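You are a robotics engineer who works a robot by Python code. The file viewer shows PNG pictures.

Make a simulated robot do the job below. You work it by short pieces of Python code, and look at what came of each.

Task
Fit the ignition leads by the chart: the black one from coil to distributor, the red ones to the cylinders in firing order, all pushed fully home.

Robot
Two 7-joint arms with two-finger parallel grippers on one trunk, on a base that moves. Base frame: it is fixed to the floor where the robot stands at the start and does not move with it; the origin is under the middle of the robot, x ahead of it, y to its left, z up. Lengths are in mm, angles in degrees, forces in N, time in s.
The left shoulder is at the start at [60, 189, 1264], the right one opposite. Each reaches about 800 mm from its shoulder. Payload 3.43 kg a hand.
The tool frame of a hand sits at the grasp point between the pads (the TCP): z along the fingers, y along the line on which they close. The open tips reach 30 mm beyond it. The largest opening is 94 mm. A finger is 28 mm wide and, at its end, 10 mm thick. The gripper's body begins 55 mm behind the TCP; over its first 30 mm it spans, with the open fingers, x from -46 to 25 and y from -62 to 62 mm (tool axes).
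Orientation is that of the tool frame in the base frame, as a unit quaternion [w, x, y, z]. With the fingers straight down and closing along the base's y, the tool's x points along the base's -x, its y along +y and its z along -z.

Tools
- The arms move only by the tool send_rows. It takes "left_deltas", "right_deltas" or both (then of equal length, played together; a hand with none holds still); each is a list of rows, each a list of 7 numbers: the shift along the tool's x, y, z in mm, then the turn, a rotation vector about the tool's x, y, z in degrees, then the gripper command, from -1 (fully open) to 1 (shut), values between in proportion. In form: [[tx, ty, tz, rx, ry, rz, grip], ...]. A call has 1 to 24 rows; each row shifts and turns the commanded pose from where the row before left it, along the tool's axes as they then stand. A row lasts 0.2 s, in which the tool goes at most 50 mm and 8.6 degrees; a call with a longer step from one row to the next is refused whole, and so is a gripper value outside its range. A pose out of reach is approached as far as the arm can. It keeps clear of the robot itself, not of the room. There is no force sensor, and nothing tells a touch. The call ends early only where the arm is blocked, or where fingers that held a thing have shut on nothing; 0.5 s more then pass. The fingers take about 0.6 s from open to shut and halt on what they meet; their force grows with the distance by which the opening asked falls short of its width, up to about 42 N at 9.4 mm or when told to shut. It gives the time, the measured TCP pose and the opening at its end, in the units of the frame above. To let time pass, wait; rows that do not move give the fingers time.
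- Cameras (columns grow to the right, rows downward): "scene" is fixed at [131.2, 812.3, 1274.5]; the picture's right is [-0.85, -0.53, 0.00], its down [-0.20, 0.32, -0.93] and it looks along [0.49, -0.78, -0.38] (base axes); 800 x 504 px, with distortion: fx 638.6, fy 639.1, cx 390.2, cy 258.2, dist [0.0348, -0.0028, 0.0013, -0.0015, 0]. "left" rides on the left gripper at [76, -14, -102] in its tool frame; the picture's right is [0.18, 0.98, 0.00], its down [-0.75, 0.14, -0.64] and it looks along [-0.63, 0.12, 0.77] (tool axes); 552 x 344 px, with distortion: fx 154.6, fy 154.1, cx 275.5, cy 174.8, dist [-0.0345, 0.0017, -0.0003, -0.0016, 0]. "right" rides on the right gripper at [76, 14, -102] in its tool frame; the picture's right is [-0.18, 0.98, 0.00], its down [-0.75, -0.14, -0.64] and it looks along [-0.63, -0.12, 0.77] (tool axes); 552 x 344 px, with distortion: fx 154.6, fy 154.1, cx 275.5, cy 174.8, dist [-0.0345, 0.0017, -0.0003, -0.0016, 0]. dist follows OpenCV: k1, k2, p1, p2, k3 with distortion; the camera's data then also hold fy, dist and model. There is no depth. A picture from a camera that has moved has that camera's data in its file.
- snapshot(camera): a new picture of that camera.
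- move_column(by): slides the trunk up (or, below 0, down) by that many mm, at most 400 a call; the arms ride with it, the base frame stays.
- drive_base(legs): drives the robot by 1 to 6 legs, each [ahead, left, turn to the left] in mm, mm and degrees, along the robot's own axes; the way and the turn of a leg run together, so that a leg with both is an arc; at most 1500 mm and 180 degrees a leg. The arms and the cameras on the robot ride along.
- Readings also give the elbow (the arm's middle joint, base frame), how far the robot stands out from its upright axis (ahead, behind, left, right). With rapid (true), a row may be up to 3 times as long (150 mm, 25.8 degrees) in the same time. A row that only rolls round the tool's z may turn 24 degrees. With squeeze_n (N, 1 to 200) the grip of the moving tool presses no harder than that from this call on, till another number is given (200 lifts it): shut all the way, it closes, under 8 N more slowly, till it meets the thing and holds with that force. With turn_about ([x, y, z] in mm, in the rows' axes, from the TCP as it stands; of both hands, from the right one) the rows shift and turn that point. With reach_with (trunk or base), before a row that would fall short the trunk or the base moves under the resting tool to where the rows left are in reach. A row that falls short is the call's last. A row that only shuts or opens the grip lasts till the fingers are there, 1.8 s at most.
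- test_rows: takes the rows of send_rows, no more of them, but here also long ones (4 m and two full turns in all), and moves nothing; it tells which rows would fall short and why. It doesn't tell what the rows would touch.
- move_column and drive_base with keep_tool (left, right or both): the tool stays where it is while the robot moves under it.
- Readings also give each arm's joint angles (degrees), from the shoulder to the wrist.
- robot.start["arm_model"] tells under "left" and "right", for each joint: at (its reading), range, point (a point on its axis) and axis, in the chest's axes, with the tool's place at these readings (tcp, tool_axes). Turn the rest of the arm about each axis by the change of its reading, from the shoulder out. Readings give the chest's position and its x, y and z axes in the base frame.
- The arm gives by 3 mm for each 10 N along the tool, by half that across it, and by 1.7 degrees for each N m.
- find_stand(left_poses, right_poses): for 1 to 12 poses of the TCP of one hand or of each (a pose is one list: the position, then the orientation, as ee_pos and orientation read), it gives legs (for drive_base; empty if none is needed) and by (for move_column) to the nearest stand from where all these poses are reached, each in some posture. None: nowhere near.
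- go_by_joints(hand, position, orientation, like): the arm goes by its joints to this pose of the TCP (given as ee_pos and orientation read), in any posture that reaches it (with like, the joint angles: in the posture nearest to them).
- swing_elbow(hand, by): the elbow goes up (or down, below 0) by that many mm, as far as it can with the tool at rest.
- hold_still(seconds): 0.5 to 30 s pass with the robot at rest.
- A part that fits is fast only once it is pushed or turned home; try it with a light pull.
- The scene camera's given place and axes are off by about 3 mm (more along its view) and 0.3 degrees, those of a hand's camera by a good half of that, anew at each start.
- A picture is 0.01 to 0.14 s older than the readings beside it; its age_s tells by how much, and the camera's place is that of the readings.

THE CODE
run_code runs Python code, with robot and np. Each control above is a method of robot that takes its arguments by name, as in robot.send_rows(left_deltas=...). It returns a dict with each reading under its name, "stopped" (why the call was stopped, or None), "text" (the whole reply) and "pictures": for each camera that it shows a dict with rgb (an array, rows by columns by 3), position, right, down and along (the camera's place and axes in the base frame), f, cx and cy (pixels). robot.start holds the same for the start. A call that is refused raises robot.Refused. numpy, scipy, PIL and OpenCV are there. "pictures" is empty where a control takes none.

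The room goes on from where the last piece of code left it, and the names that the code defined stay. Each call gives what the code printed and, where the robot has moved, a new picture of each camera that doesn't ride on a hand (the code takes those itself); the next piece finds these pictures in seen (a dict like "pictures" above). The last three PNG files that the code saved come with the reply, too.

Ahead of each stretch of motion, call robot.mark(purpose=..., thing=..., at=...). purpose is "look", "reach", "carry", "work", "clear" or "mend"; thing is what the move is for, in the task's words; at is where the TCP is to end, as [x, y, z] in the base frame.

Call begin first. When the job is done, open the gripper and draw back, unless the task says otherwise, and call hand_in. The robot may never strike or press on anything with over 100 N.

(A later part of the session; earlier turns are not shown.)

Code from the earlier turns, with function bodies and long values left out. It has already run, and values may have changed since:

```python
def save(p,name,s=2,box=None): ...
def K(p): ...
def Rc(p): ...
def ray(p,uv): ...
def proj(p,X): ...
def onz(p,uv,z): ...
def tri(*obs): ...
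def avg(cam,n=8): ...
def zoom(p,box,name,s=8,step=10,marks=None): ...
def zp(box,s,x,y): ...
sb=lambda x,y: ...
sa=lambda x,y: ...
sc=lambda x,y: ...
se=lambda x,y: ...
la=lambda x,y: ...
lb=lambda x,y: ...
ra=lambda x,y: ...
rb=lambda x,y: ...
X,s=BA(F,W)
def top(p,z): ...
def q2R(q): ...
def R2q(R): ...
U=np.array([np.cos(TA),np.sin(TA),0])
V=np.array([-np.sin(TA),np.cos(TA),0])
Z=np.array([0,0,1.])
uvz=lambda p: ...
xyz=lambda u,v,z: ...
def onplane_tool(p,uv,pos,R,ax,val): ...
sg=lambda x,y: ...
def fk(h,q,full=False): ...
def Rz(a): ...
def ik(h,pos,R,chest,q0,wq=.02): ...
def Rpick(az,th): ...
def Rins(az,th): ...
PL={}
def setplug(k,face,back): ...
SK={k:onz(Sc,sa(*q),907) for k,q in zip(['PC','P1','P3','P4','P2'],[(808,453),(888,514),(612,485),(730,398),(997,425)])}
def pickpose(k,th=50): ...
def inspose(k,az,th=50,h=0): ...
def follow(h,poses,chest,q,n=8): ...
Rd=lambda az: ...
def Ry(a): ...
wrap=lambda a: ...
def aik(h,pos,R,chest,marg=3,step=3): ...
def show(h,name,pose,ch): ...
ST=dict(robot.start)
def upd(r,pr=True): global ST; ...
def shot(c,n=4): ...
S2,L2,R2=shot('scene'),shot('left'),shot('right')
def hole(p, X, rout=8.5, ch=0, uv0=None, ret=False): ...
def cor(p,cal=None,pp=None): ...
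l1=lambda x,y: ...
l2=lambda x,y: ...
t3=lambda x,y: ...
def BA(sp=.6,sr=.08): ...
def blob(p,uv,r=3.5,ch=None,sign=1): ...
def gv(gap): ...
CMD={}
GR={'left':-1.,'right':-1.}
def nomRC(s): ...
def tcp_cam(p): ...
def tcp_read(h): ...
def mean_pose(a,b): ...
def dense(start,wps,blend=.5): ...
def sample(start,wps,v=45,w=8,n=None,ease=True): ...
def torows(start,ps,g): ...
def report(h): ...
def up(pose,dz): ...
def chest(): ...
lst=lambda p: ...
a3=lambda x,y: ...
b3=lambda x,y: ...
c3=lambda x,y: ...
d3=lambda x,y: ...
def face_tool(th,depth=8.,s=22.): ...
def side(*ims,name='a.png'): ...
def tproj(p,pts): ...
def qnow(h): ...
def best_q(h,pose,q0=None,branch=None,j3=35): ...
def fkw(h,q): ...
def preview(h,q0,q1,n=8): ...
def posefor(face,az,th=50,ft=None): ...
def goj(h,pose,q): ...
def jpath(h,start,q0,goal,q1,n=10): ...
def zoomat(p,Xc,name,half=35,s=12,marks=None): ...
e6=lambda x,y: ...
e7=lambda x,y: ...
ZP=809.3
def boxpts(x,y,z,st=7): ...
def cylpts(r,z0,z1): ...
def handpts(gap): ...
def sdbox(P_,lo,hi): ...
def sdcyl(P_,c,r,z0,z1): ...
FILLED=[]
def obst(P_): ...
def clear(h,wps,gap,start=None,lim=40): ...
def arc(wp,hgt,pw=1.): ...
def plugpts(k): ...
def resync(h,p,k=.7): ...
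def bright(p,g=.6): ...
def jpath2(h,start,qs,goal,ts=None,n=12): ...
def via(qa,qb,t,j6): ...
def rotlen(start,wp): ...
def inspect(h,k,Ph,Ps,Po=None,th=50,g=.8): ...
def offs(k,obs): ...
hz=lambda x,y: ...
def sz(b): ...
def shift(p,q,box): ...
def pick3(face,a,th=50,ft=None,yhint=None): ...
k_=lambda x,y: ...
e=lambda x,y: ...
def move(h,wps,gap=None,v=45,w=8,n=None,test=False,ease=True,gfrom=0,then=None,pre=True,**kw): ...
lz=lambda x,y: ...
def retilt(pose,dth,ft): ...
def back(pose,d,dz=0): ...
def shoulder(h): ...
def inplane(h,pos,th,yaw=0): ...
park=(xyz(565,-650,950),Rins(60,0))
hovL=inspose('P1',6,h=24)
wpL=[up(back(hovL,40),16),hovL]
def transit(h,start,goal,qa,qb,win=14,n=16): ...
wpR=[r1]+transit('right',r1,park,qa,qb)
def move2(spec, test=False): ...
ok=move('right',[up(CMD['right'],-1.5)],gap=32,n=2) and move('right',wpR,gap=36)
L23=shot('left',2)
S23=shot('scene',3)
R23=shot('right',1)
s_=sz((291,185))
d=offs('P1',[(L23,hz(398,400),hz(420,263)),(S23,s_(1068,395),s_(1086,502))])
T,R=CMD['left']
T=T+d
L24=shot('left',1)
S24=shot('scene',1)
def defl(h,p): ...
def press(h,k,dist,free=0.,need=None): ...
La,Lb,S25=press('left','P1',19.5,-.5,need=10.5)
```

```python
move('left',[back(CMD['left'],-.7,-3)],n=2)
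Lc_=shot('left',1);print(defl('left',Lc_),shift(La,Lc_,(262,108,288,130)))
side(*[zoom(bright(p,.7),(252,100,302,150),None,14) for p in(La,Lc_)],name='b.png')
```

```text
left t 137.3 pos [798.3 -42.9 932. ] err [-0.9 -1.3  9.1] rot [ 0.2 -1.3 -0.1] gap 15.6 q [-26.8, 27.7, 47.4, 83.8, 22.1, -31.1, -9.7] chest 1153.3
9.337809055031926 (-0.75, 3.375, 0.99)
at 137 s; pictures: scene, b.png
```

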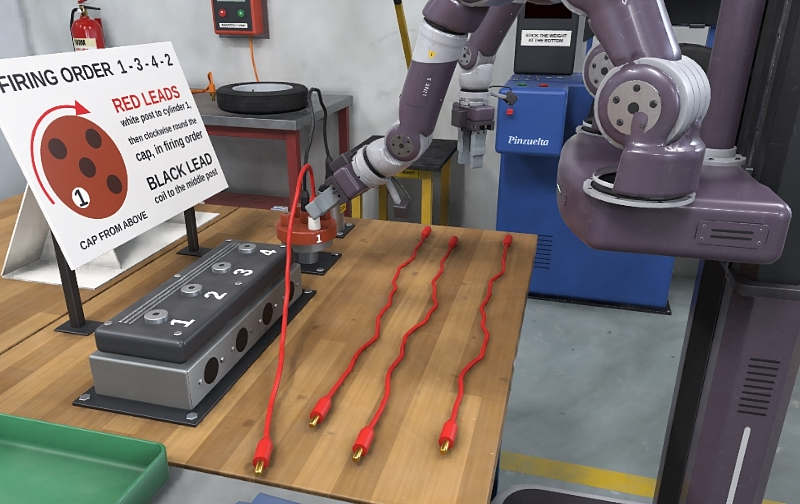

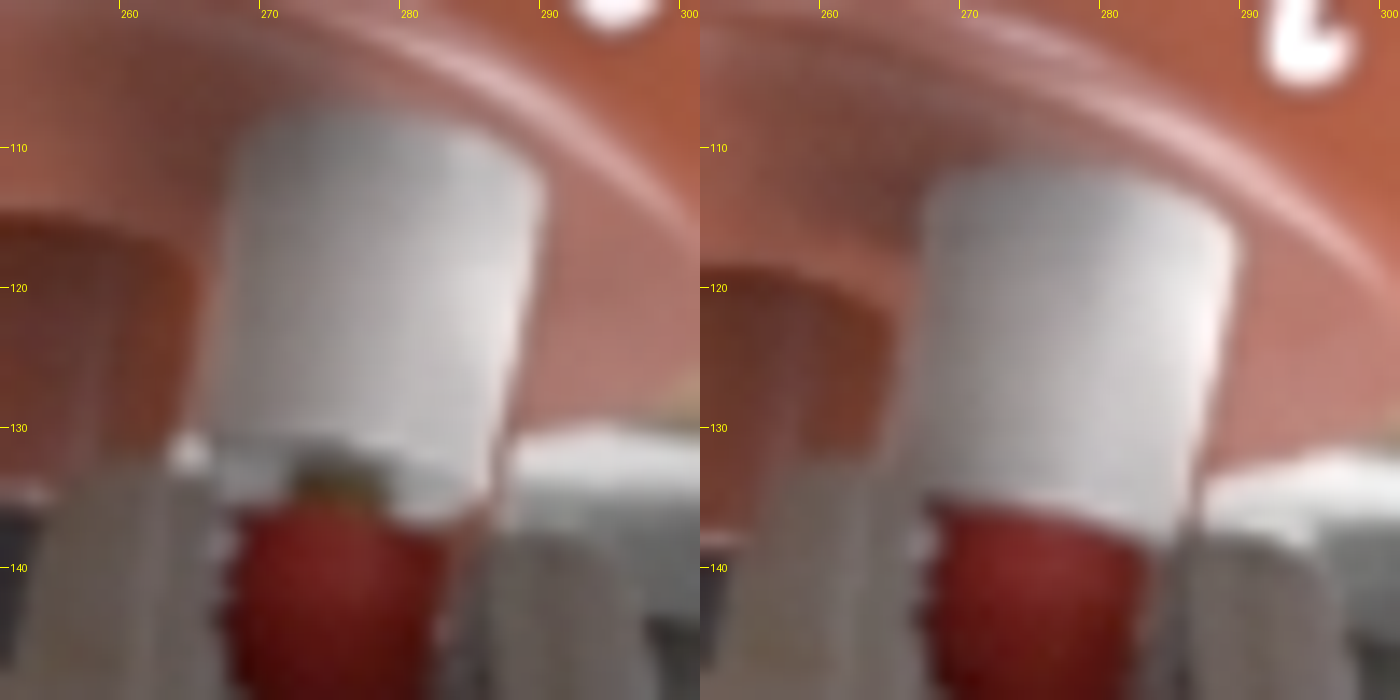

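```python
move('left',[back(CMD['left'],.7,11.8)],v=6)
L26=shot('left',1);S26=shot('scene',2);print(defl('left',L26),shift(Lc_,L26,(262,108,288,130)))
side(zoom(bright(L26,.7),(252,100,302,150),None,14),zoom(S26,(230,400,300,490),None,10));FILLED.append('P1')
```

```text
left t 138.1 pos [797.6 -41.2 933.1] err [-0.9  0.4 -1.6] rot [ 0.1  0.  -0.1] gap 15.6 q [-26.9, 27.0, 47.0, 84.6, 22.8, -29.8, -10.4] chest 1153.7
-1.291598694951972 (-0.125, -0.125, 0.999)
at 138 s; pictures: scene, a.png
```

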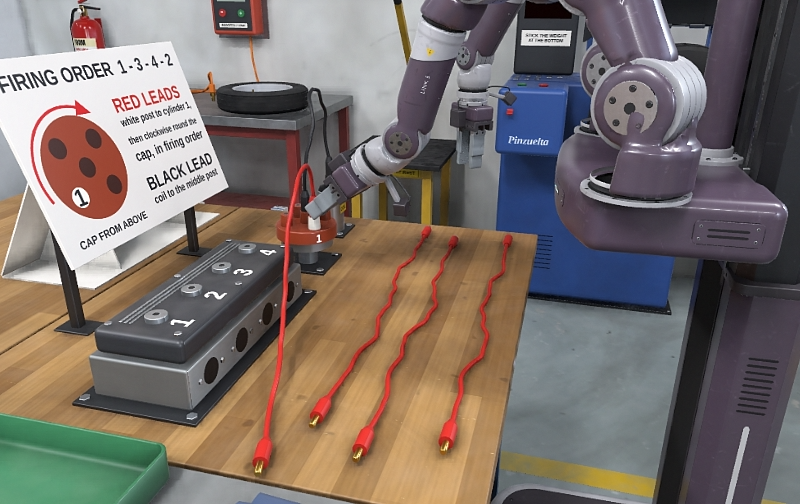

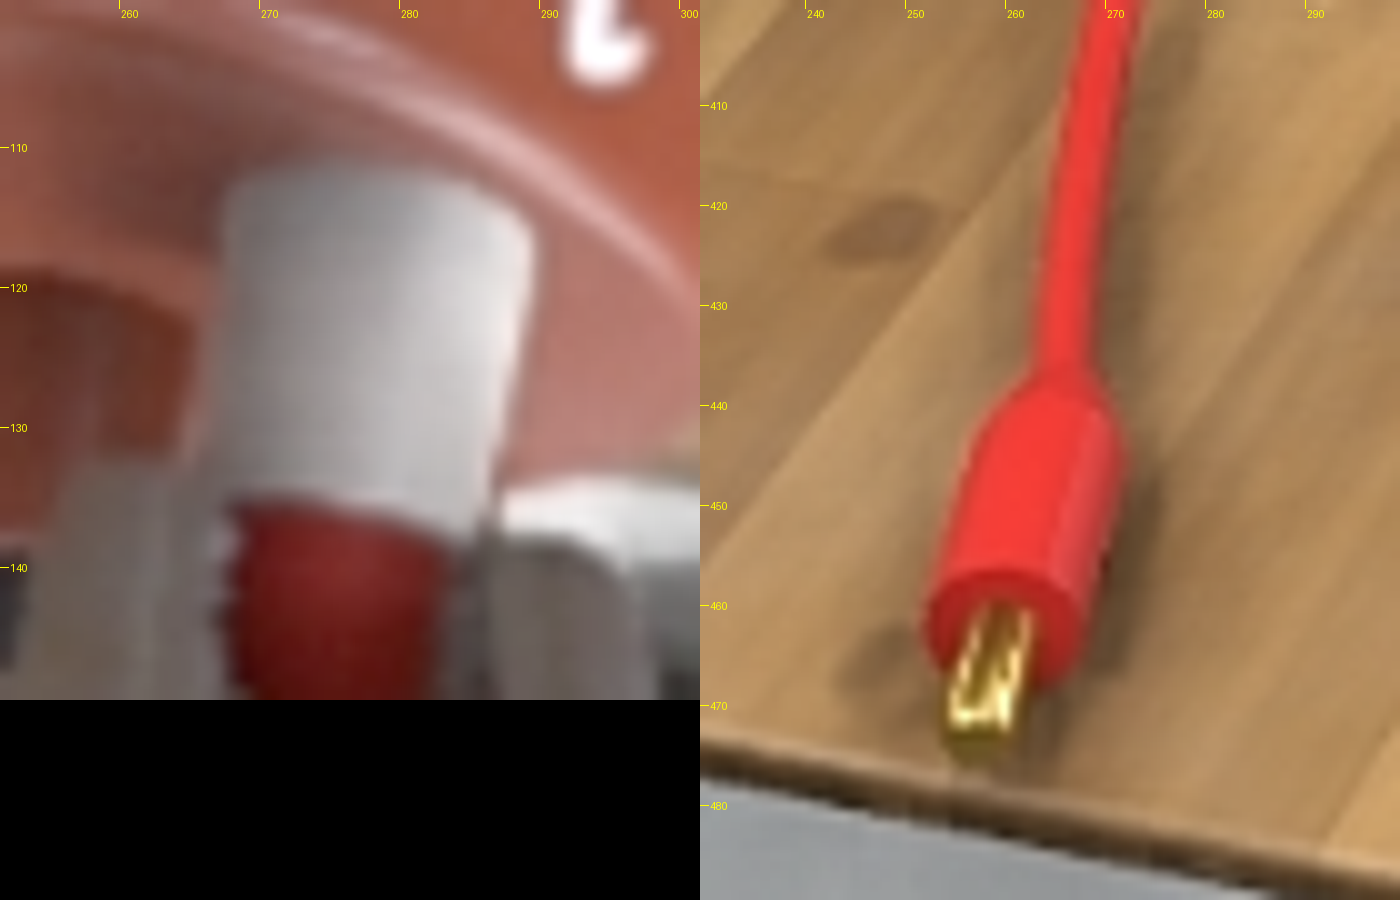

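```python
Sc=cor(S26);e=lambda x,y:zp((230,400),10,x-700,y)
t_,f_,b_=[onz(Sc,e(*q),ZP+.5) for q in[(976,742),(1003,632),(1062,385)]];print(np.linalg.norm(t_-f_),np.linalg.norm(b_-f_));setplug('A1',f_,b_);print(PL['A1'],uvz(f_))
r1=back(CMD['left'],70,22)
pre=up(pickpose('A1'),38);qa=best_q('left',r1,None,-1,j3=50);qb=best_q('left',up(pre,25),qa,1,j3=45);print(qa,qb)
wpL=[r1]+arc(transit('left',r1,up(pre,25),qa,qb),25)+[pre]
wpL=[(p-U*70*np.sin(np.pi*min(1,i/16)**.7),R) for i,(p,R) in enumerate(wpL)]
for p,R in wpL[::2]:print(uvz(p),uvz(p+R@[-46,0,-70]))
clear('left',wpL,32);move('left',wpL,gap=36,test=True,then=[pickpose('A1')])
```

```text
16.77158091247575 40.74122742588868
(array([540.3, 417.8, 809.8]), np.float64(123.50502621818424)) [635.  251.6 809.8]
[-30.3  16.1  48.6 101.3  23.4 -37.   -7.1] [ 20.7  42.5  40.9  61.6 -58.6  48.4 -49.6]
[ 686.7 -249.2  956.7] [ 663.  -244.9 1036.9]
[ 653.1 -224.5  940.1] [ 639.5 -229.5 1022.6]
[ 643.5 -199.4  926.9] [ 638.3 -211.  1009.7]
[ 640.7 -150.1  911.8] [ 643.7 -174.2  992. ]
[638.5 -99.6 897.8] [ 649.2 -133.3  973.7]
[651.5 -27.1 889.3] [664.2 -74.3 957.3]
[664.5  62.4 887.2] [678.8   0.2 941.6]
[661.9 147.  889.3] [680.5  75.1 928.2]
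[644.3 222.  895.8] [668.3 145.4 919.8]
{'table': (38.8, 'fing', '44/44'), 'cap': (27.4, 'fing', '1/44'), 'posts': (12.2, 'fing', '1/44'), 'plugPC': (22.7, 'fing', '1/44'), 'plugP1': (6.8, 'fing', '1/44')}
18 every row is in reach
at 138 s; pictures: scene
```

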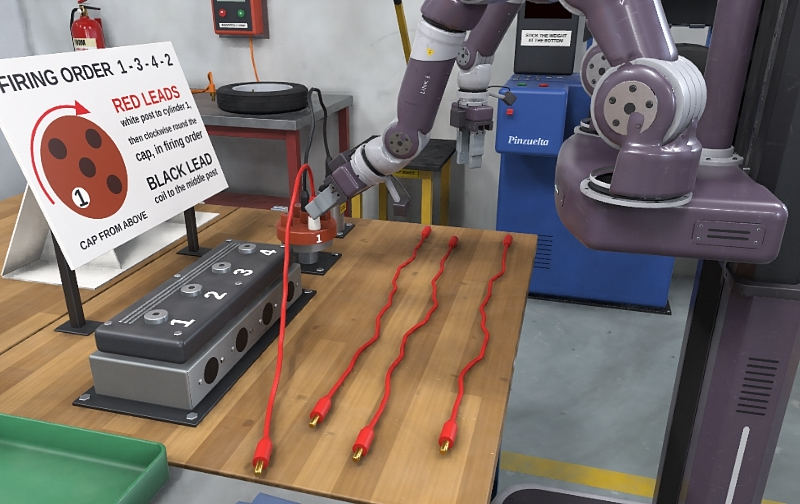

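```python
wpL=[r1]+arc(transit('left',r1,up(pre,25),qa,qb),60)+[pre]
wpL=[(p-U*85*np.sin(np.pi*min(1,i/16)**.8),R) for i,(p,R) in enumerate(wpL)]
if move('left',wpL,gap=36,test=True,then=[pickpose('A1')]):
    robot.mark(purpose='clear',thing='red lead 1, distributor end',at=lst(r1[0]))
    move('left',[up(CMD['left'],-1.3)],gap=32,n=2)
    robot.mark(purpose='reach',thing='red lead 1, cylinder end',at=lst(pickpose('A1')[0]))
    move('left',wpL,gap=36)
L27=shot('left',2);S27=shot('scene',2);print(tcp_cam(L27)[0]-CMD['left'][0])
def lookplug(h,k,Ph,Ps):
    u,v=proj(cor(Ps),plugpts(k)[1])[0].astype(int);print('scene box',u-30,v-40)
    side(zoom(bright(Ph,.8),(235,105,315,195),None,10,marks=proj(cor(Ph),plugpts(k))),zoom(Ps,(u-30,v-40,u+30,v+25),None,12,marks=proj(cor(Ps),plugpts(k))));save(Ph,'h.png',3)
lookplug('left','A1',L27,S27)
```

```text
18 every row is in reach
left t 139.1 pos [798.1 -43.2 934.4] err [-0.4 -1.6  1. ] rot [ 0.1  0.  -0.1] gap 32.6 q [-26.9, 27.0, 46.8, 84.6, 23.1, -29.6, -10.6] chest 1152.3
left t 143.7 pos [557.4 392.1 869.2] err [-0.   0.1 -1.6] rot [ 0.1 -0.2 -0.2] gap 36.6 q [20.9, 47.3, 38.1, 62.5, -60.9, 46.9, -46.1] chest 1152.5
[-0.6  0.9 -0.7]
scene box 229 422
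at 144 s; pictures: scene, a.png, h.png
```

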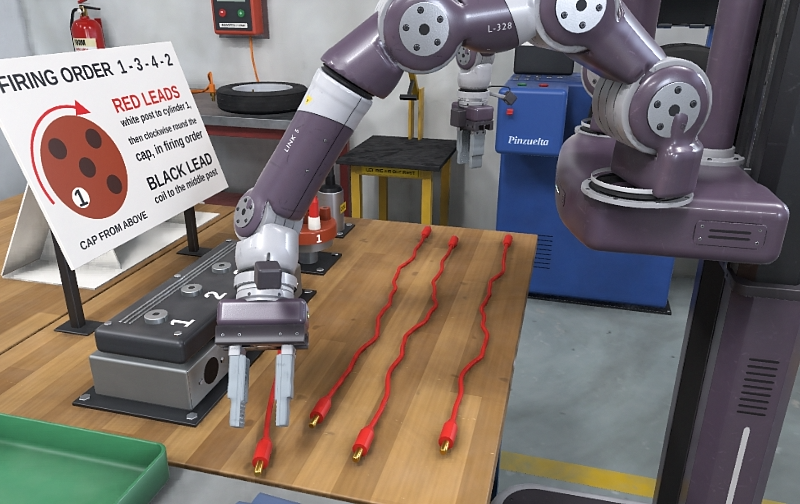

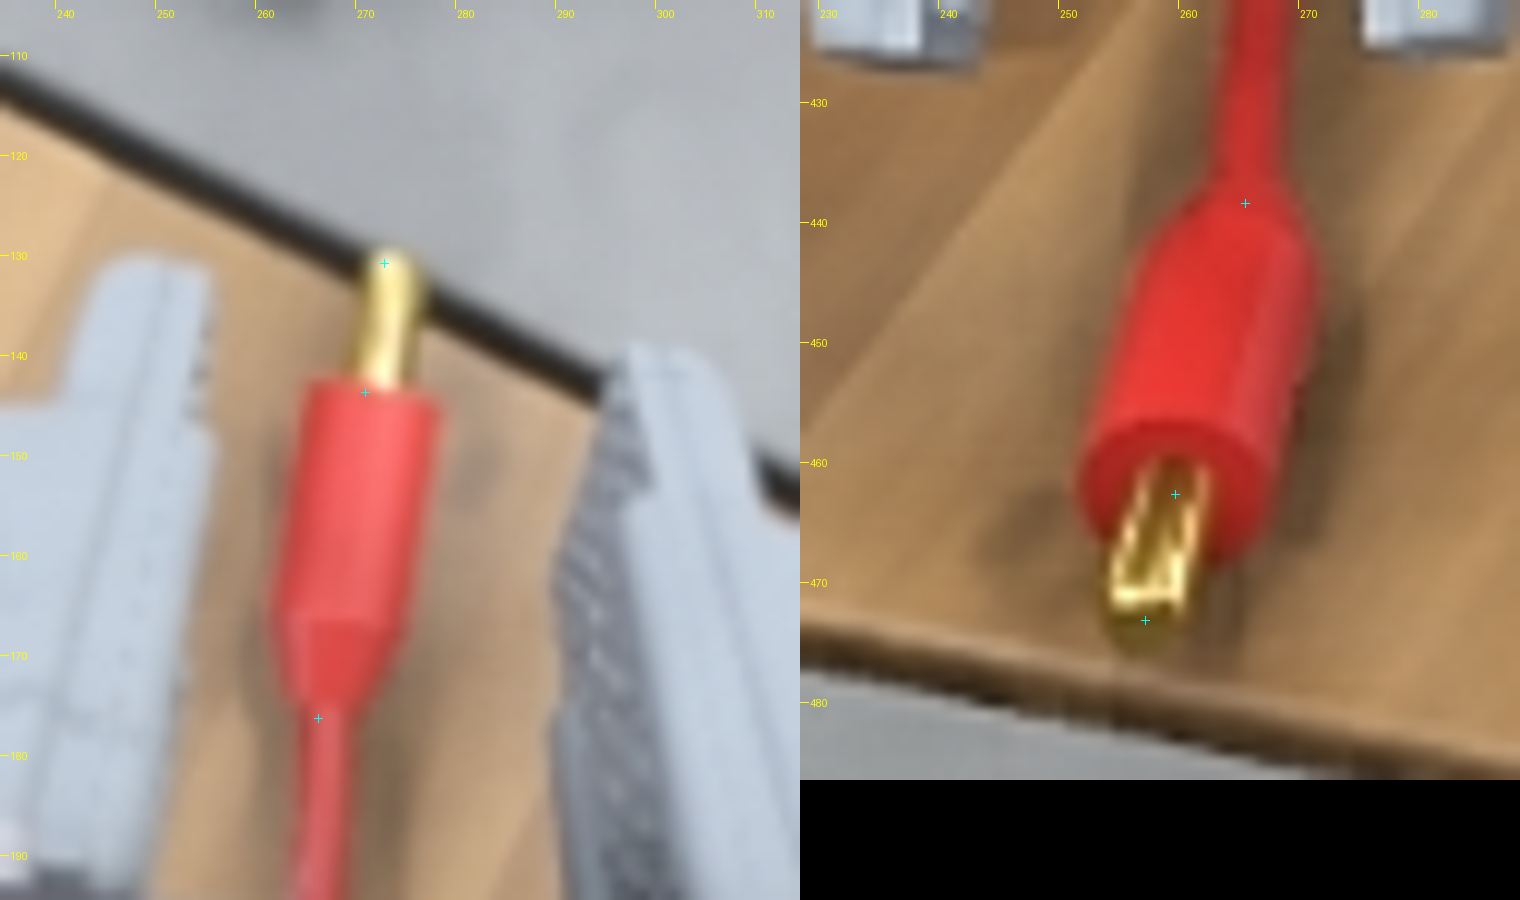

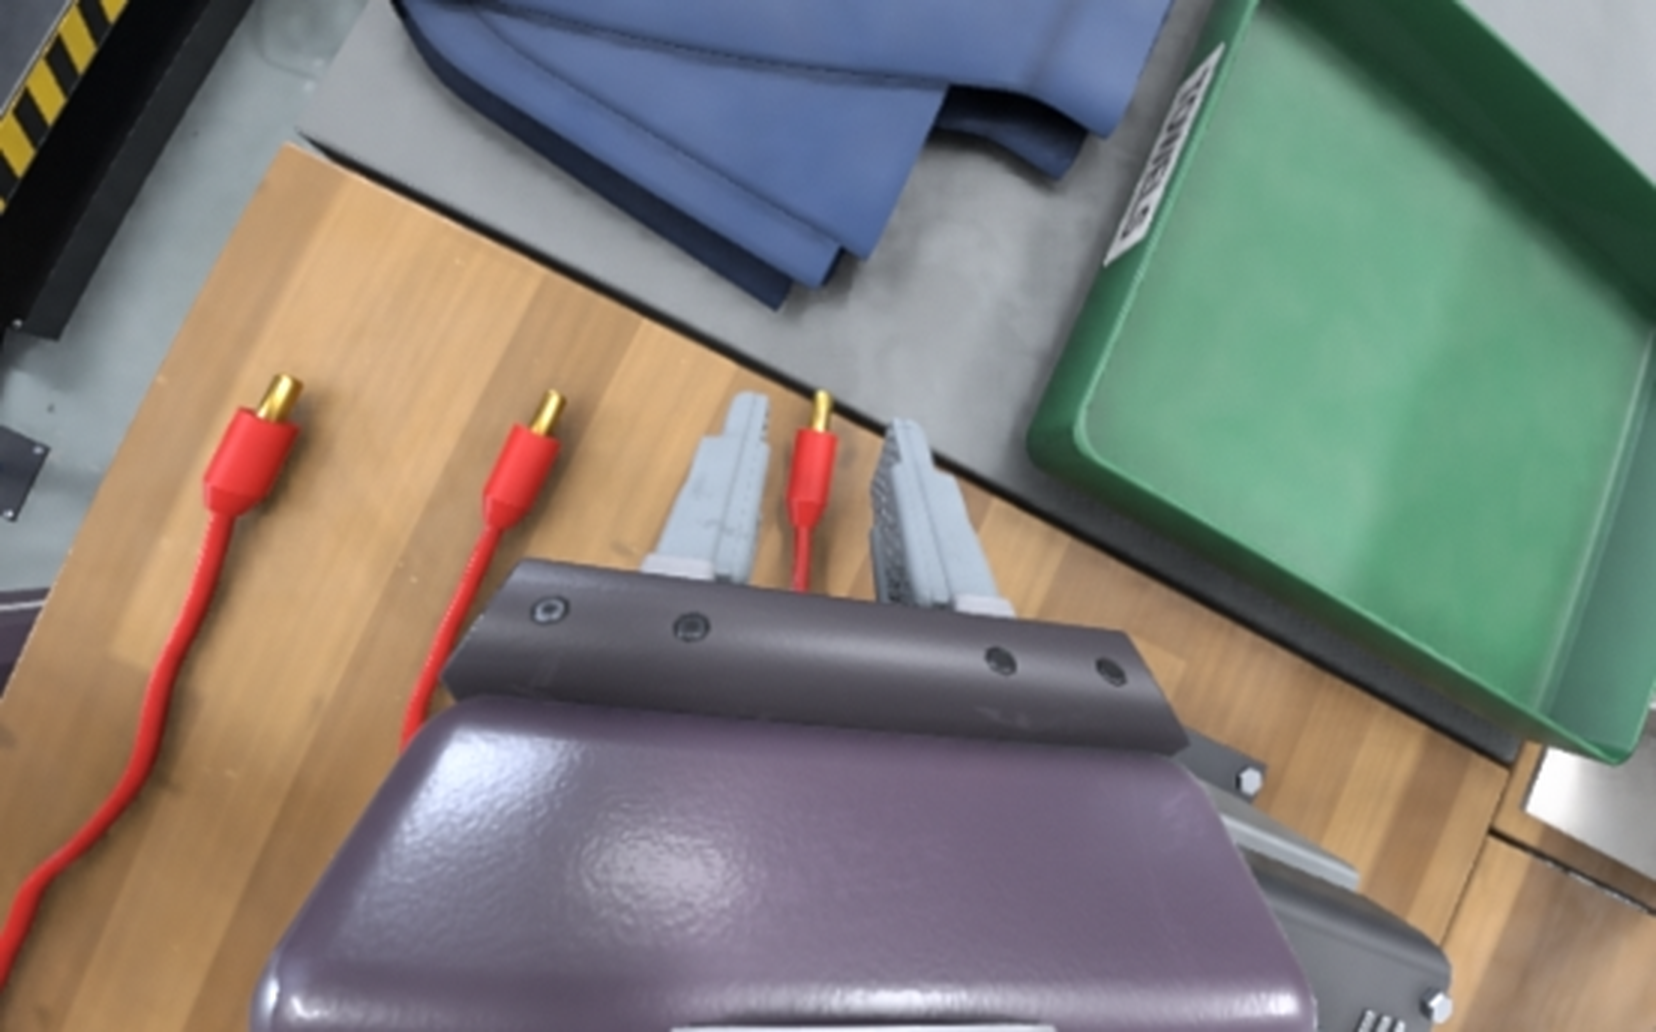

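```python
pz=lambda x,y:zp((235,105),10,x,y)
def grasp(h,k,Ph,fpx,bpx):
    pc=cor(Ph);setplug(k,onz(pc,pz(*fpx),ZP),onz(pc,pz(*bpx),ZP));print(PL[k])
    m=mean_pose(tcp_cam(Ph),tcp_read(h));resync(h,Ph)
    g=pickpose(k);dxy=(CMD[h][0]-tcp_cam(Ph)[0])*[1,1,0];g=(g[0]+dxy,g[1])
    ok=move(h,[g],v=18) and move(h,[CMD[h]],gap=0,n=1)
    return ok and 13.5<ST[h+'_finger_gap']<17
def carrypath(h,hov,liftv,arch=40,branch=-1,win=14,above=16,j3=45):
    T,R=CMD[h];lift=(T+liftv,R)
    qa=best_q(h,lift,None,np.sign(qnow(h)[5]),j3=qnow(h)[2]);qb=best_q(h,up(hov,above),qa,branch,j3=j3);print(np.round(qa),np.round(qb))
    return [lift]+arc(transit(h,lift,up(hov,above),qa,qb,win),arch,.8)+[hov]
def tipclear(h,wp):
    f,a=face_tool(50);P_=np.array([p+R@(f+16*a) for p,R in sample(CMD[h],wp,10,3)]);print('tip',{k:round(float(v.min()),1) for k,v in obst(P_).items() if v.min()<40})
ok=grasp('left','A1',L27,(377,392),(325,712))
L28=shot('left',1);f,a=face_tool(50);zoom(bright(L28,.8),(235,105,315,195),'a.png',8,marks=tproj(L28,[f,f+16*a,f-40*a]))
hov=inspose('cyl1',37,h=24);wp=carrypath('left',hov,xyz(0,-12,60),55)
clear('left',wp,17);tipclear('left',wp);move('left',wp,test=True,then=[up(hov,-38)])
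```

```text
(array([541.2, 418.9, 809.3]), np.float64(122.60054498021957))
left t 145.1 pos [557.8 392.1 832.6] err [-0.5 -0.2  0.3] rot [-0.   0.3 -0.1] gap 36.5 q [20.6, 54.6, 36.1, 60.1, -64.1, 45.5, -42.7] chest 1152.6
left t 145.6 pos [558.6 390.  832.1] err [ 0.3 -2.3 -0.2] rot [ 0.2 -0.1 -0.1] gap 15.9 q [20.6, 54.5, 36.0, 60.2, -63.7, 45.3, -43.1] chest 1152.6
[ 19.  45.  34.  69. -61.  47. -46.] [ 19.  26.  49.  69.  -2. -14.   1.]
{'table': (7.6, 'fing', '1/38'), 'engine': (17.7, 'fing', '28/38')}
tip {'table': 13.2, 'engine': 3.2}
19 every row is in reach
at 146 s; pictures: scene, a.png
```

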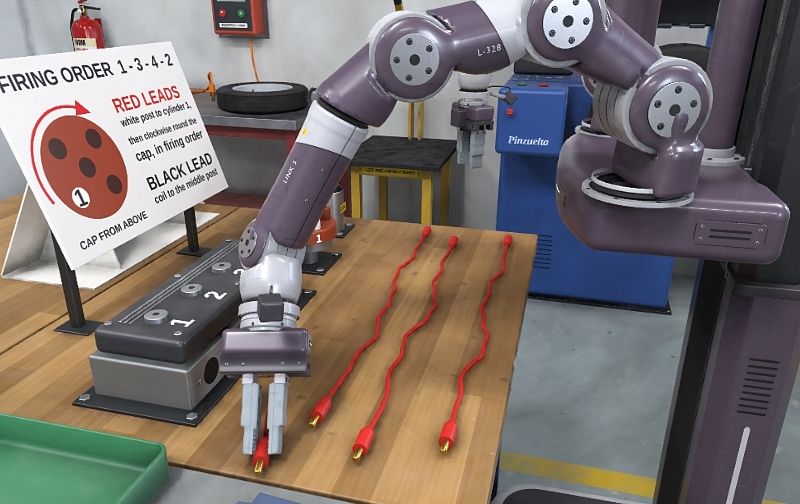

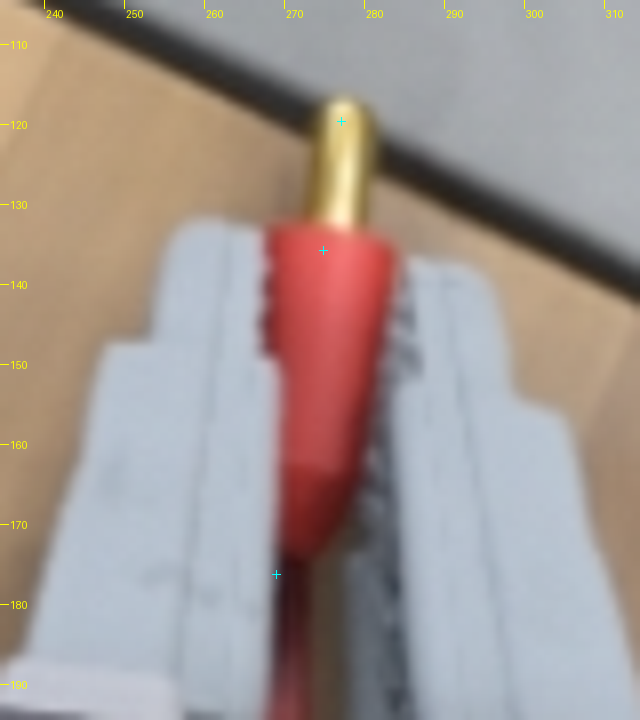

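```python
hov=inspose('cyl1',37,h=27);wp=carrypath('left',hov,xyz(0,-15,65),70,above=24)
n=len(wp)-2;wp=[(p-V*25*np.sin(np.pi*min(1,i/n)),R) for i,(p,R) in enumerate(wp)]
def span(wp,k): f,a=face_tool(50);print('span',[int(np.linalg.norm(p+R@(f-40*a)-SK[k]-40*Z)) for p,R in wp])
span([CMD['left']]+wp,'P1');tipclear('left',wp)
if move('left',wp,test=True,then=[up(hov,-40)]):
    robot.mark(purpose='carry',thing='red lead 1, cylinder end',at=lst(hov[0]))
    move('left',wp)
L29=shot('left',2);S29=shot('scene',2);print(tcp_cam(L29)[0]-CMD['left'][0])
save(L29,'l.png',3);inspect('left','cyl1',L29,S29)
```

```text
[ 19.  45.  33.  70. -61.  47. -46.] [ 19.  26.  44.  73.  -2. -14.   1.]
span [515, 487, 468, 450, 433, 416, 400, 385, 371, 358, 346, 342, 352, 363, 374, 386, 398, 408, 406]
tip {'table': 13.2, 'engine': 16.4}
19 every row is in reach
left t 150.1 pos [736.3 344.7 961.6] err [-0.6 -2.5 -0.8] rot [ 0.1 -0.2  0.1] gap 15.9 q [19.0, 21.4, 62.9, 56.6, -1.7, -11.0, 1.4] chest 1152.7
[-1.4 -3.1 -1.7]
scene box 133 283
at 150 s; pictures: scene, l.png, a.png
```

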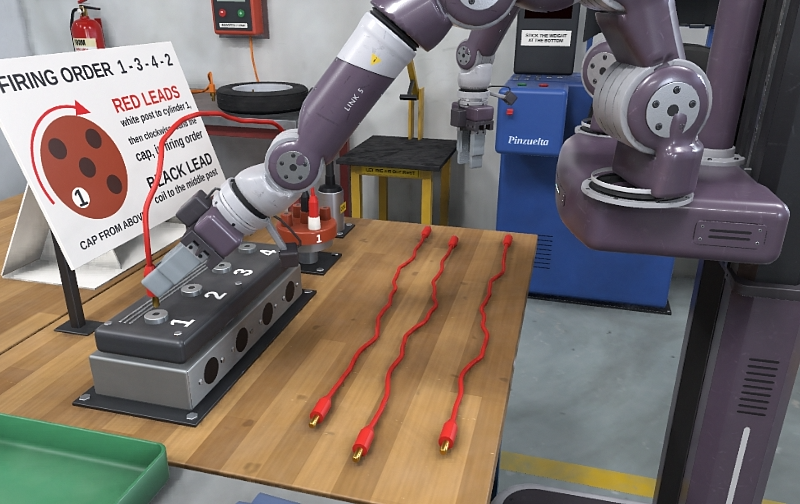

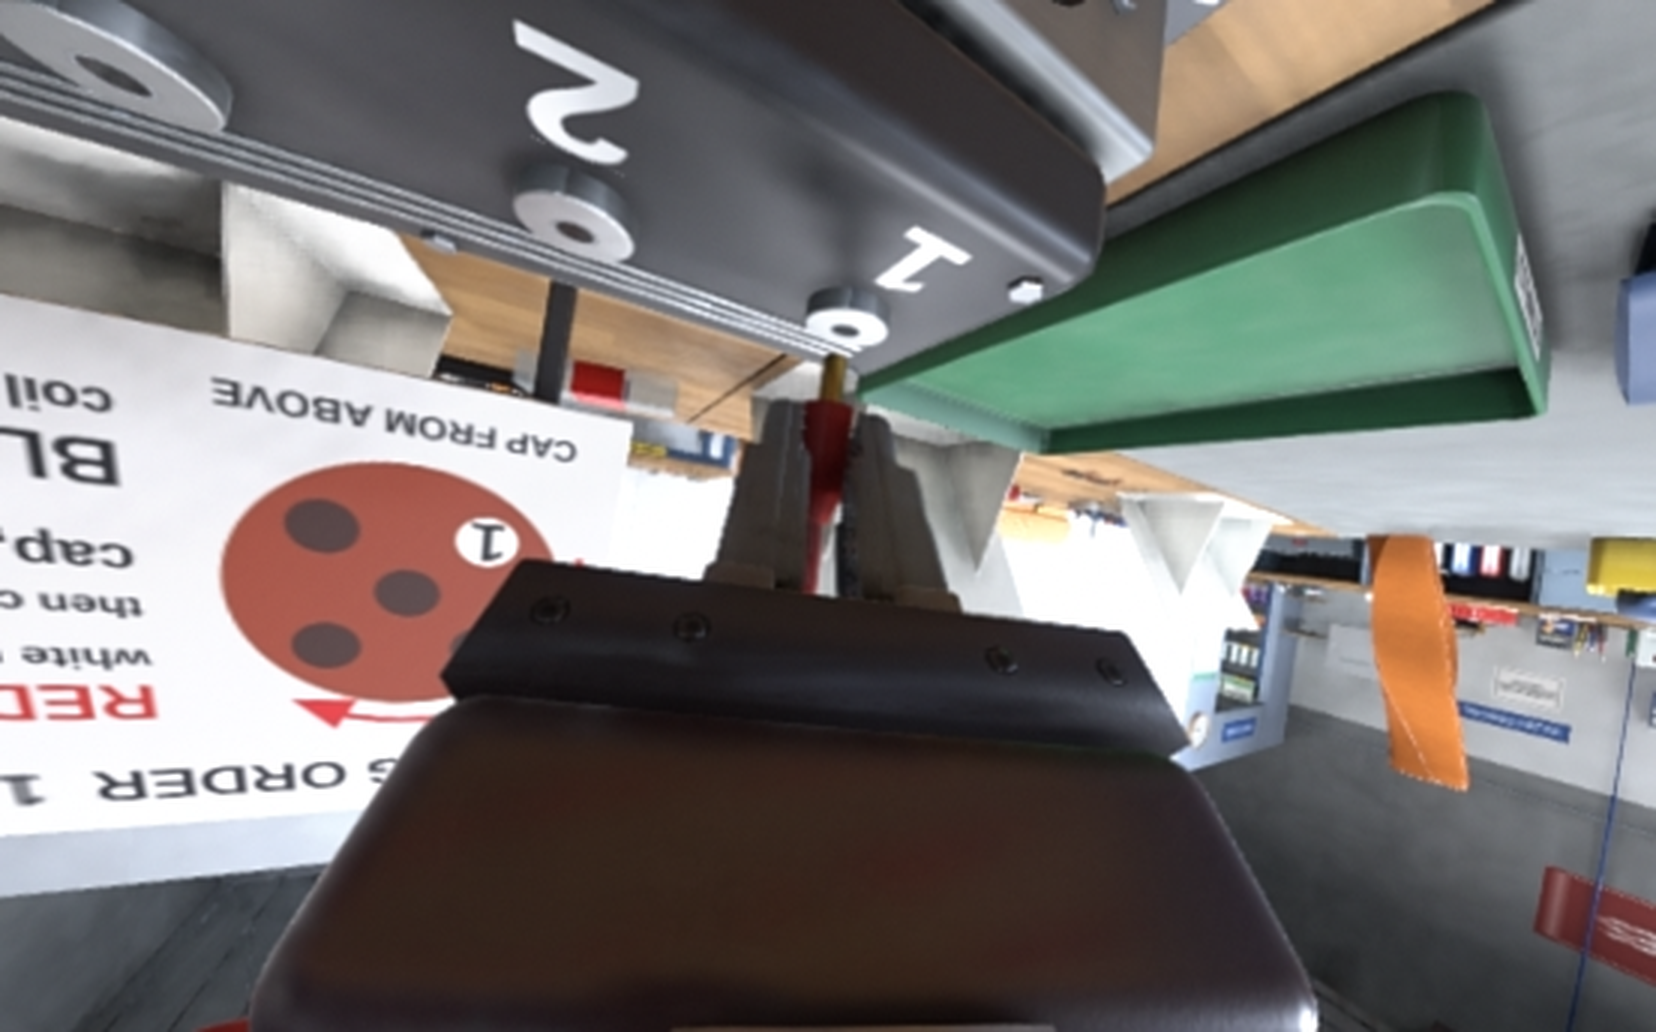

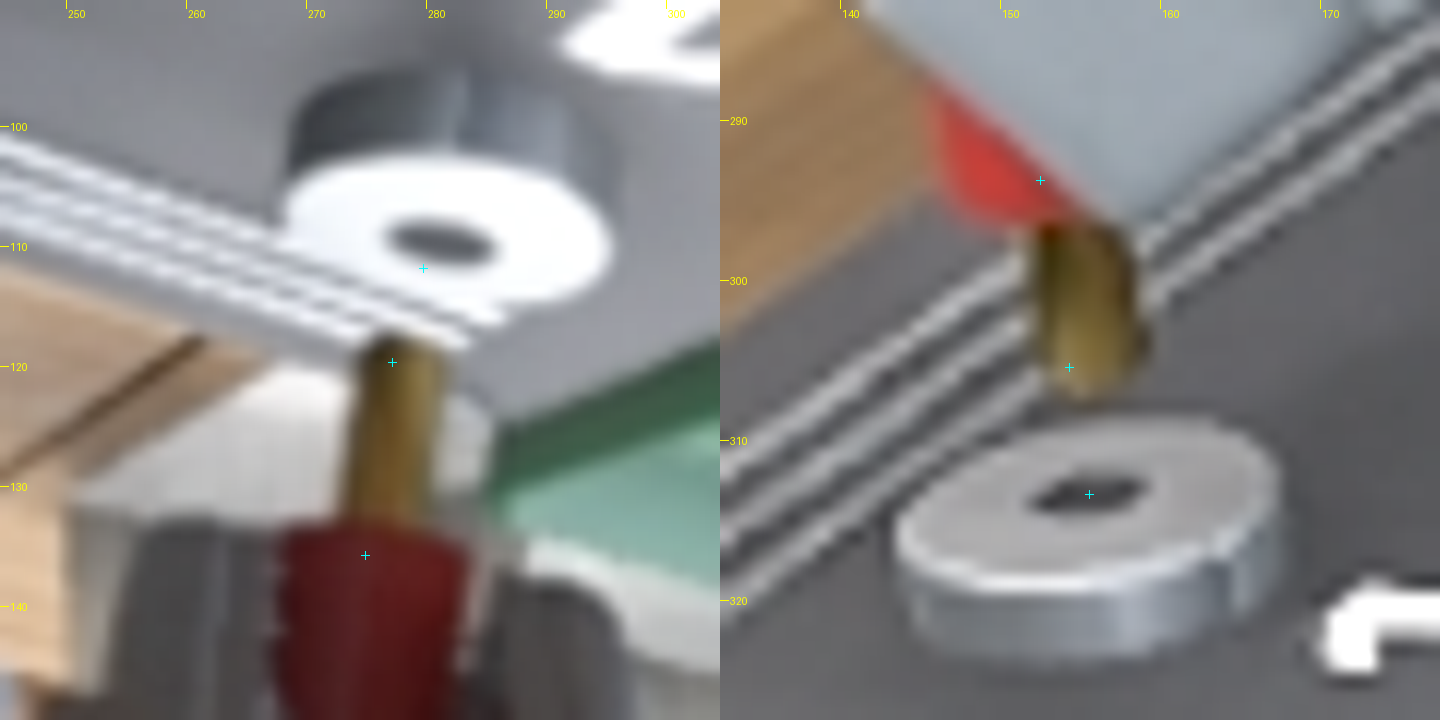

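```python
def enter(h,k,d,dz,thing):
    T,R=CMD[h];T=T+d
    robot.mark(purpose='work',thing=thing,at=lst(T-(dz+11)*Z))
    move(h,[(T-2*Z,R),(T-5*Z,R),(T-dz*Z,R)],v=5,pre=False)
    a=shot(h,1);s=shot('scene',1);print(tcp_cam(a)[0]-CMD[h][0]);return a,s
s_=sz((133,283))
d=offs('cyl1',[(L29,hz(401,375),hz(441,243)),(S29,s_(1090,340),s_(1087,494))])
free=defl('left',L29)
L30,S30=enter('left','cyl1',d,14,'red lead 1 into cylinder 1');print(defl('left',L30)-free)
inspect('left','cyl1',L30,S30)
```

```text
lateral [1.74, 1.89] shift [-0.02, 2.35]
left t 151.6 pos [736.5 347.5 948.3] err [-0.4 -2.  -0.1] rot [ 0.2 -0.1  0.1] gap 15.9 q [19.4, 23.8, 62.8, 55.5, -3.6, -12.4, 3.1] chest 1152.5
[-1.  -2.8  0.3]
1.361580996674661
scene box 133 283
at 152 s; pictures: scene, a.png
```

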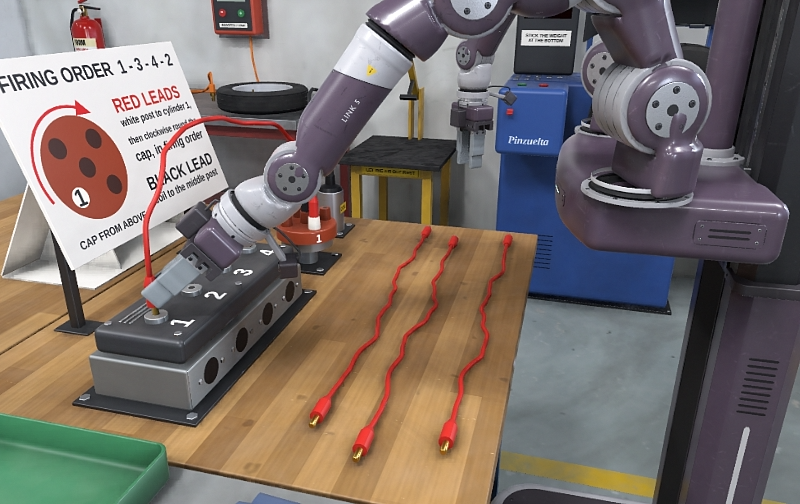

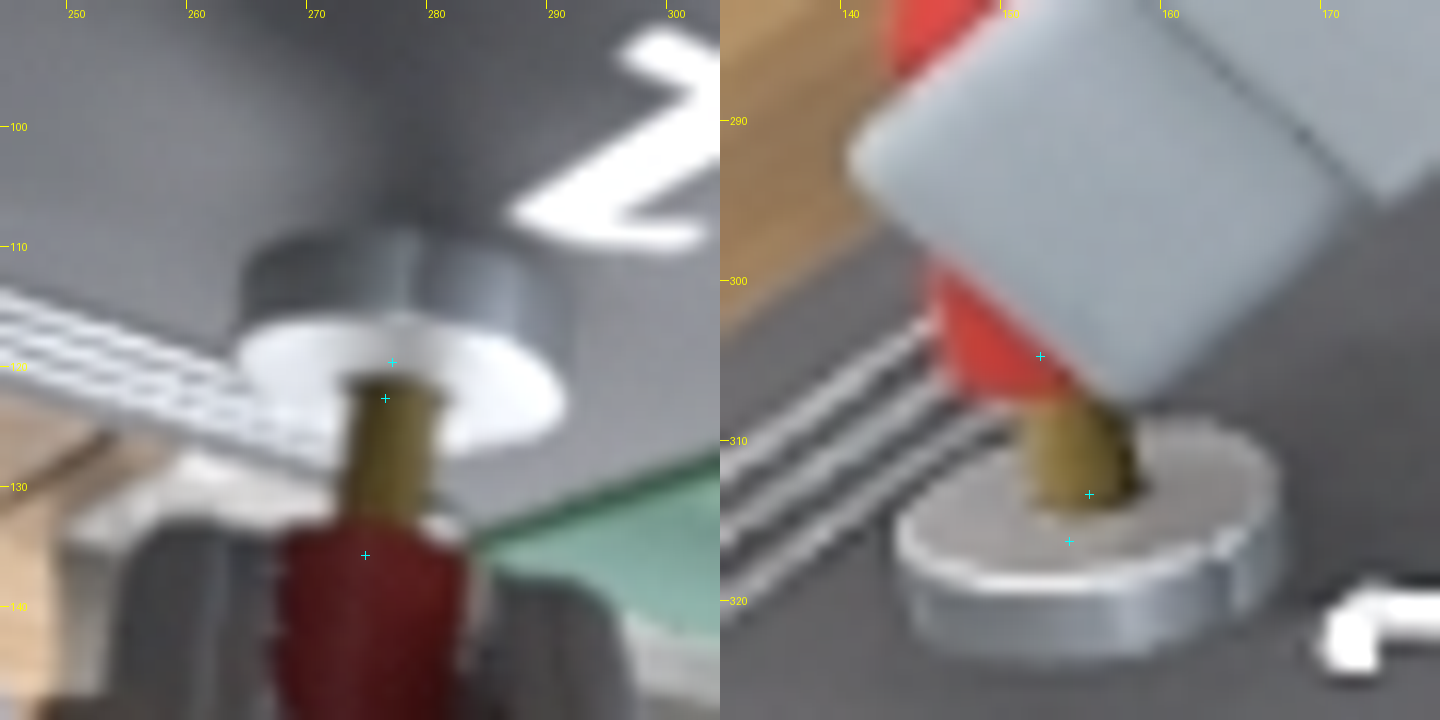

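```python
def press(h,k,dist,free,need):
    e0=defl(h,shot(h,1))-free
    move(h,[back(CMD[h],-.7,-dist)],v=5,pre=False)
    a=shot(h,1);e=defl(h,a)-free;print('give',round(e,1),'travel',round(dist-e+e0,1))
    if dist-e+e0<need:
        print('not home yet?');inspect(h,k,a,shot('scene',1));return a,None,None
    move(h,[back(CMD[h],.7,e+2)],v=6,pre=False)
    b=shot(h,1);s=shot('scene',2);print('pull',round(defl(h,b)-free,1),shift(a,b,(262,112,288,132)))
    side(*[zoom(bright(p,.7),(252,100,302,150),None,14) for p in(a,b)],name='b.png');inspect(h,k,b,s);return a,b,s
La,Lb,S31=press('left','cyl1',22.5,free,11.3)
```

```text
left t 153.0 pos [736.9 347.1 934.6] err [-0.6 -2.8  8.7] rot [ 0.4 -1.1  0.1] gap 15.9 q [19.5, 26.6, 63.2, 54.1, -3.5, -14.9, 2.9] chest 1152.7
give 10.4 travel 13.5
left t 154.0 pos [737.4 347.6 935.1] err [ 0.5 -1.9 -3.2] rot [ 0.4 -0.2  0.1] gap 15.9 q [19.6, 25.7, 63.0, 54.9, -4.1, -13.8, 3.5] chest 1152.6
pull -2.3 (0.0, -0.375, 0.983)
scene box 133 283
at 154 s; pictures: scene, b.png, a.png
```

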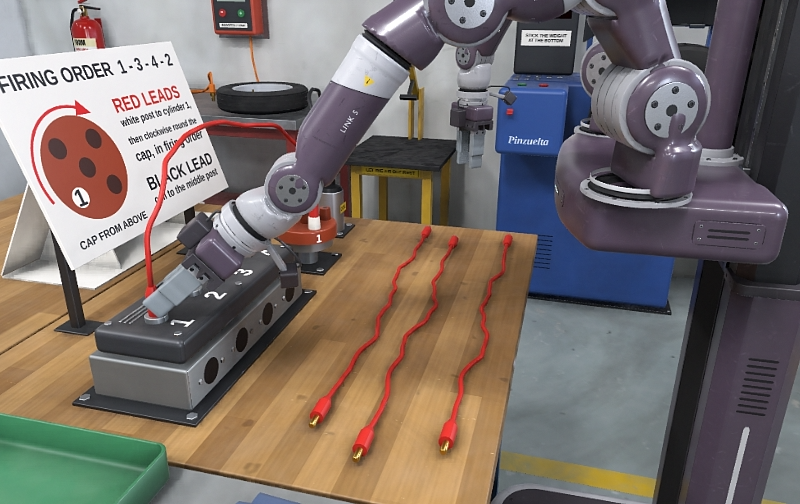

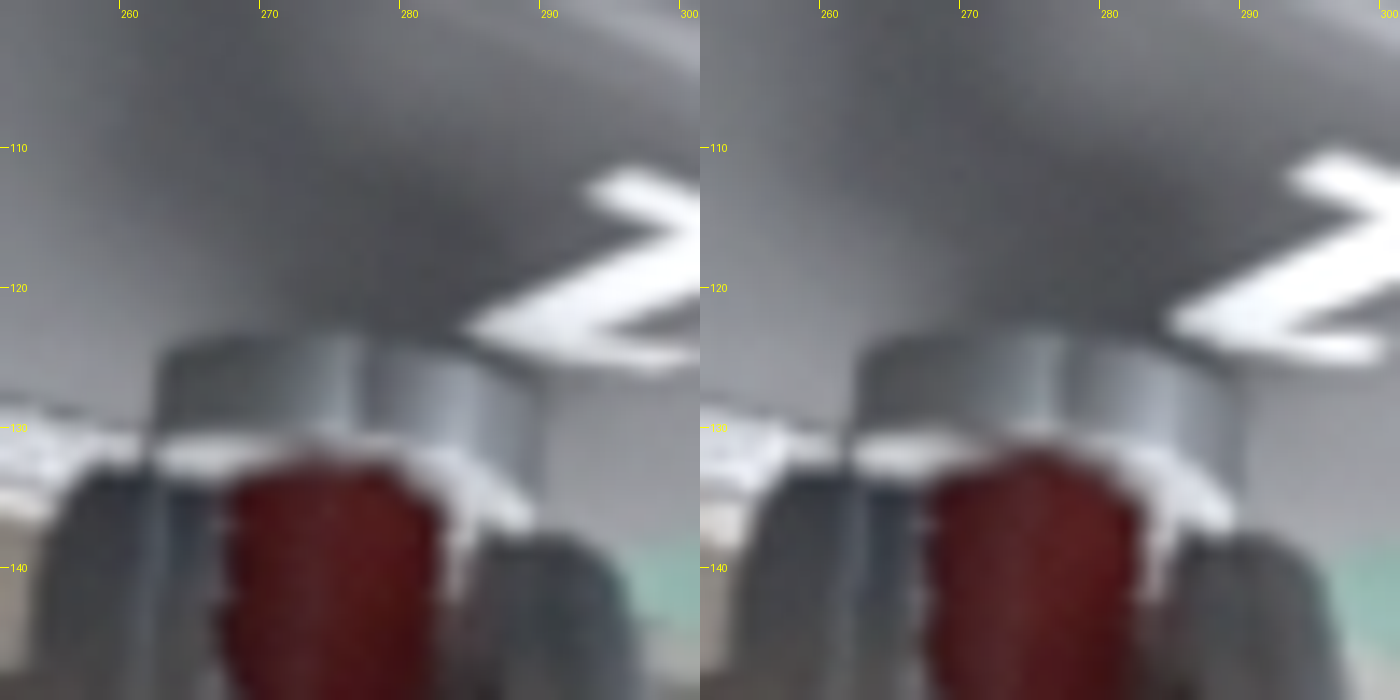

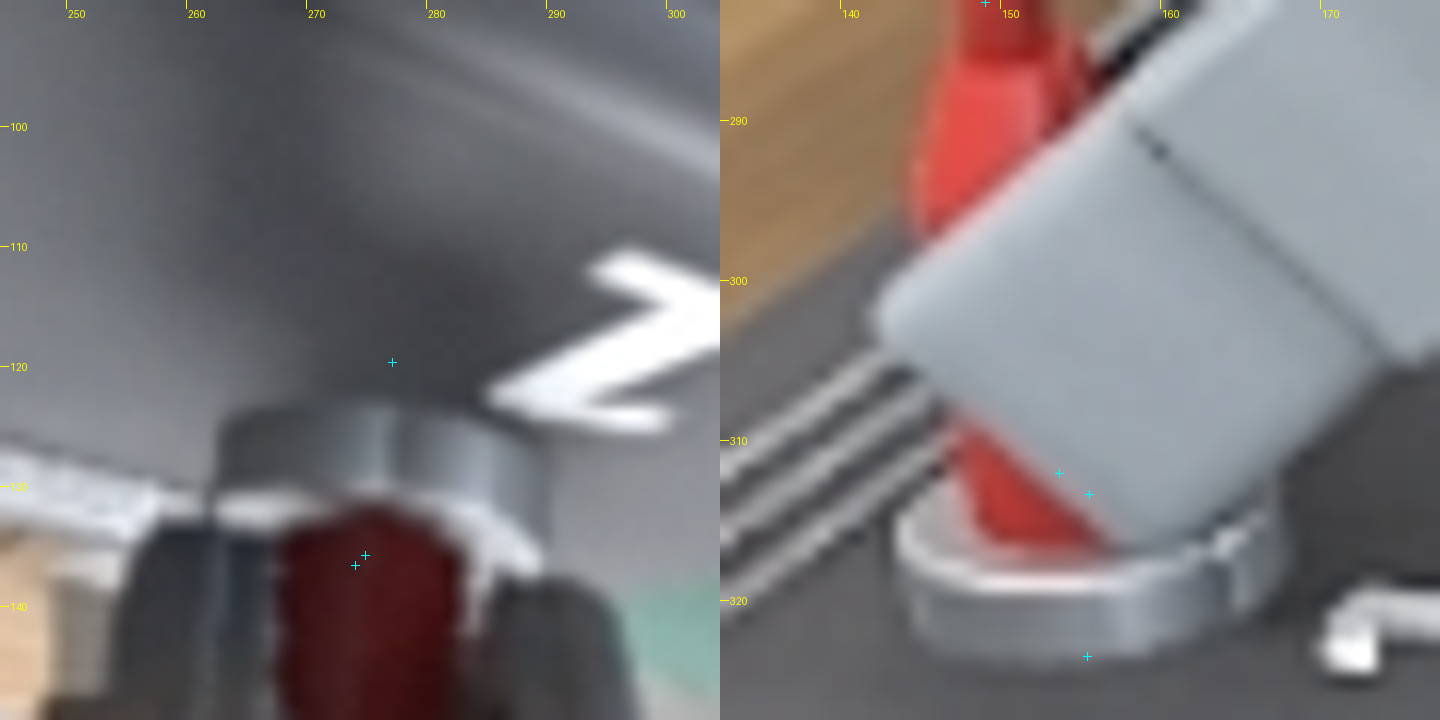

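```python
FILLED.append('cyl1')
pc=cor(R2);f_=onz(pc,c3(178,606),ZP);b_=onz(pc,c3(378,572),ZP);print(f_,b_,X['B2t']);setplug('B2',f_,b_);print(PL['B2'])
def reachpath(h,k,bk=(70,22),arch=40,du=0,win=14,j3=35,high=38):
    r1=back(CMD[h],*bk);pre=up(pickpose(k),high)
    qa=best_q(h,r1,None,np.sign(qnow(h)[5]),j3=50);qb=best_q(h,up(pre,25),qa,1,j3=j3);print(np.round(qa),np.round(qb))
    wp=[r1]+arc(transit(h,r1,up(pre,25),qa,qb,win),arch)+[pre]
    return [(p+U*du*np.sin(np.pi*min(1,i/16)**.8),R) for i,(p,R) in enumerate(wp)]
CMD['left']=(CMD['left'][0]+np.array([-.7,-2.5,-1.]),CMD['left'][1])
wpL=reachpath('left','B2',arch=20,du=-110,j3=25)
for p,R in wpL[::2]:print(uvz(p),uvz(p+R@[-46,0,-70]))
clear('left',wpL,32);move('left',wpL,gap=36,test=True,then=[pickpose('B2')])
```

```text
[ 741.1 -316.3  809.3] [ 728.4 -279.1  809.3] [ 745.9 -333.8  808.4]
(array([ 741.1, -316.3,  809.3]), np.float64(-71.19695388917269))
[ 19.  19.  51.  88.  -1. -27.   0.] [-40.  48.  25.  78.  89.  29.  49.]
[738.2 104.3 959.3] [ 715.7   95.7 1039.5]
[687.8  41.3 942.3] [ 671.4   51.2 1023.8]
[654.8 -22.4 926.9] [ 645.4    2.5 1006.3]
[629.5 -84.5 912.5] [626.7 -48.5 988. ]
[ 610.5 -142.6  898.8] [613.  -99.6 970.6]
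[ 615.2 -216.1  891.1] [ 616.  -163.3  956.2]
[ 631. -308.  890.] [ 627.7 -242.4  942. ]
[ 634.4 -396.9  891.2] [ 629.9 -322.2  928.7]
[ 622.9 -478.4  895.3] [ 619.1 -398.3  919.3]
{'table': (38.3, 'fing', '50/50'), 'engine': (13.0, 'fing', '1/50'), 'plugcyl1': (5.7, 'fing', '1/50')}
19 every row is in reach
at 154 s; pictures: scene
```

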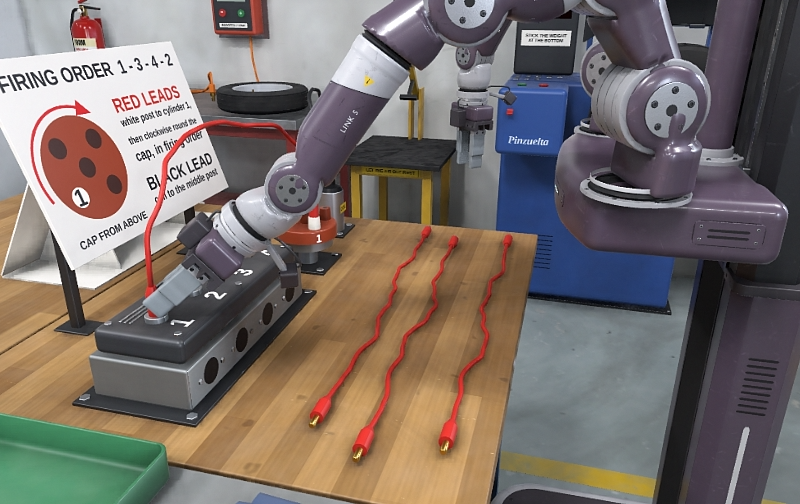

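```python
wpL=reachpath('left','B2',arch=25,du=-85,j3=25)
def leave_and_reach(h,wp,k,old,new,gap=32):
    if not move(h,wp,gap=36,test=True,then=[pickpose(k)]): return False
    robot.mark(purpose='clear',thing=old,at=lst(wp[0][0]))
    move(h,[up(CMD[h],-1.8)],gap=gap,n=2)
    robot.mark(purpose='reach',thing=new,at=lst(pickpose(k)[0]))
    return move(h,wp,gap=36,gfrom=3)
leave_and_reach('left',wpL,'B2','red lead 1, cylinder end','red lead 3, distributor end')
L32=shot('left',2);S32=shot('scene',2);print(tcp_cam(L32)[0]-CMD['left'][0])
lookplug('left','B2',L32,S32);zoom(S32,(110,70,370,340),'b.png',5);
```

```text
[ 19.  19.  51.  88.  -1. -27.   0.] [-40.  48.  25.  78.  89.  29.  49.]
19 every row is in reach
left t 155.0 pos [734.9 348.1 936.9] err [-1.3  1.1  1.4] rot [-0.   0.  -0.3] gap 31.6 q [19.6, 25.6, 62.9, 54.8, -2.5, -13.4, 2.3] chest 1152.4
left t 160.2 pos [ 729.9 -283.7  875. ] err [-1.2  3.2  4.7] rot [ 0.1 -0.2  0.2] gap 36.7 q [-39.2, 33.0, 68.4, 38.3, 69.9, 31.4, 70.6] chest 1149.7
[-1.6  4.6  6.7]
scene box 396 189
at 160 s; pictures: scene, a.png, h.png, b.png
```

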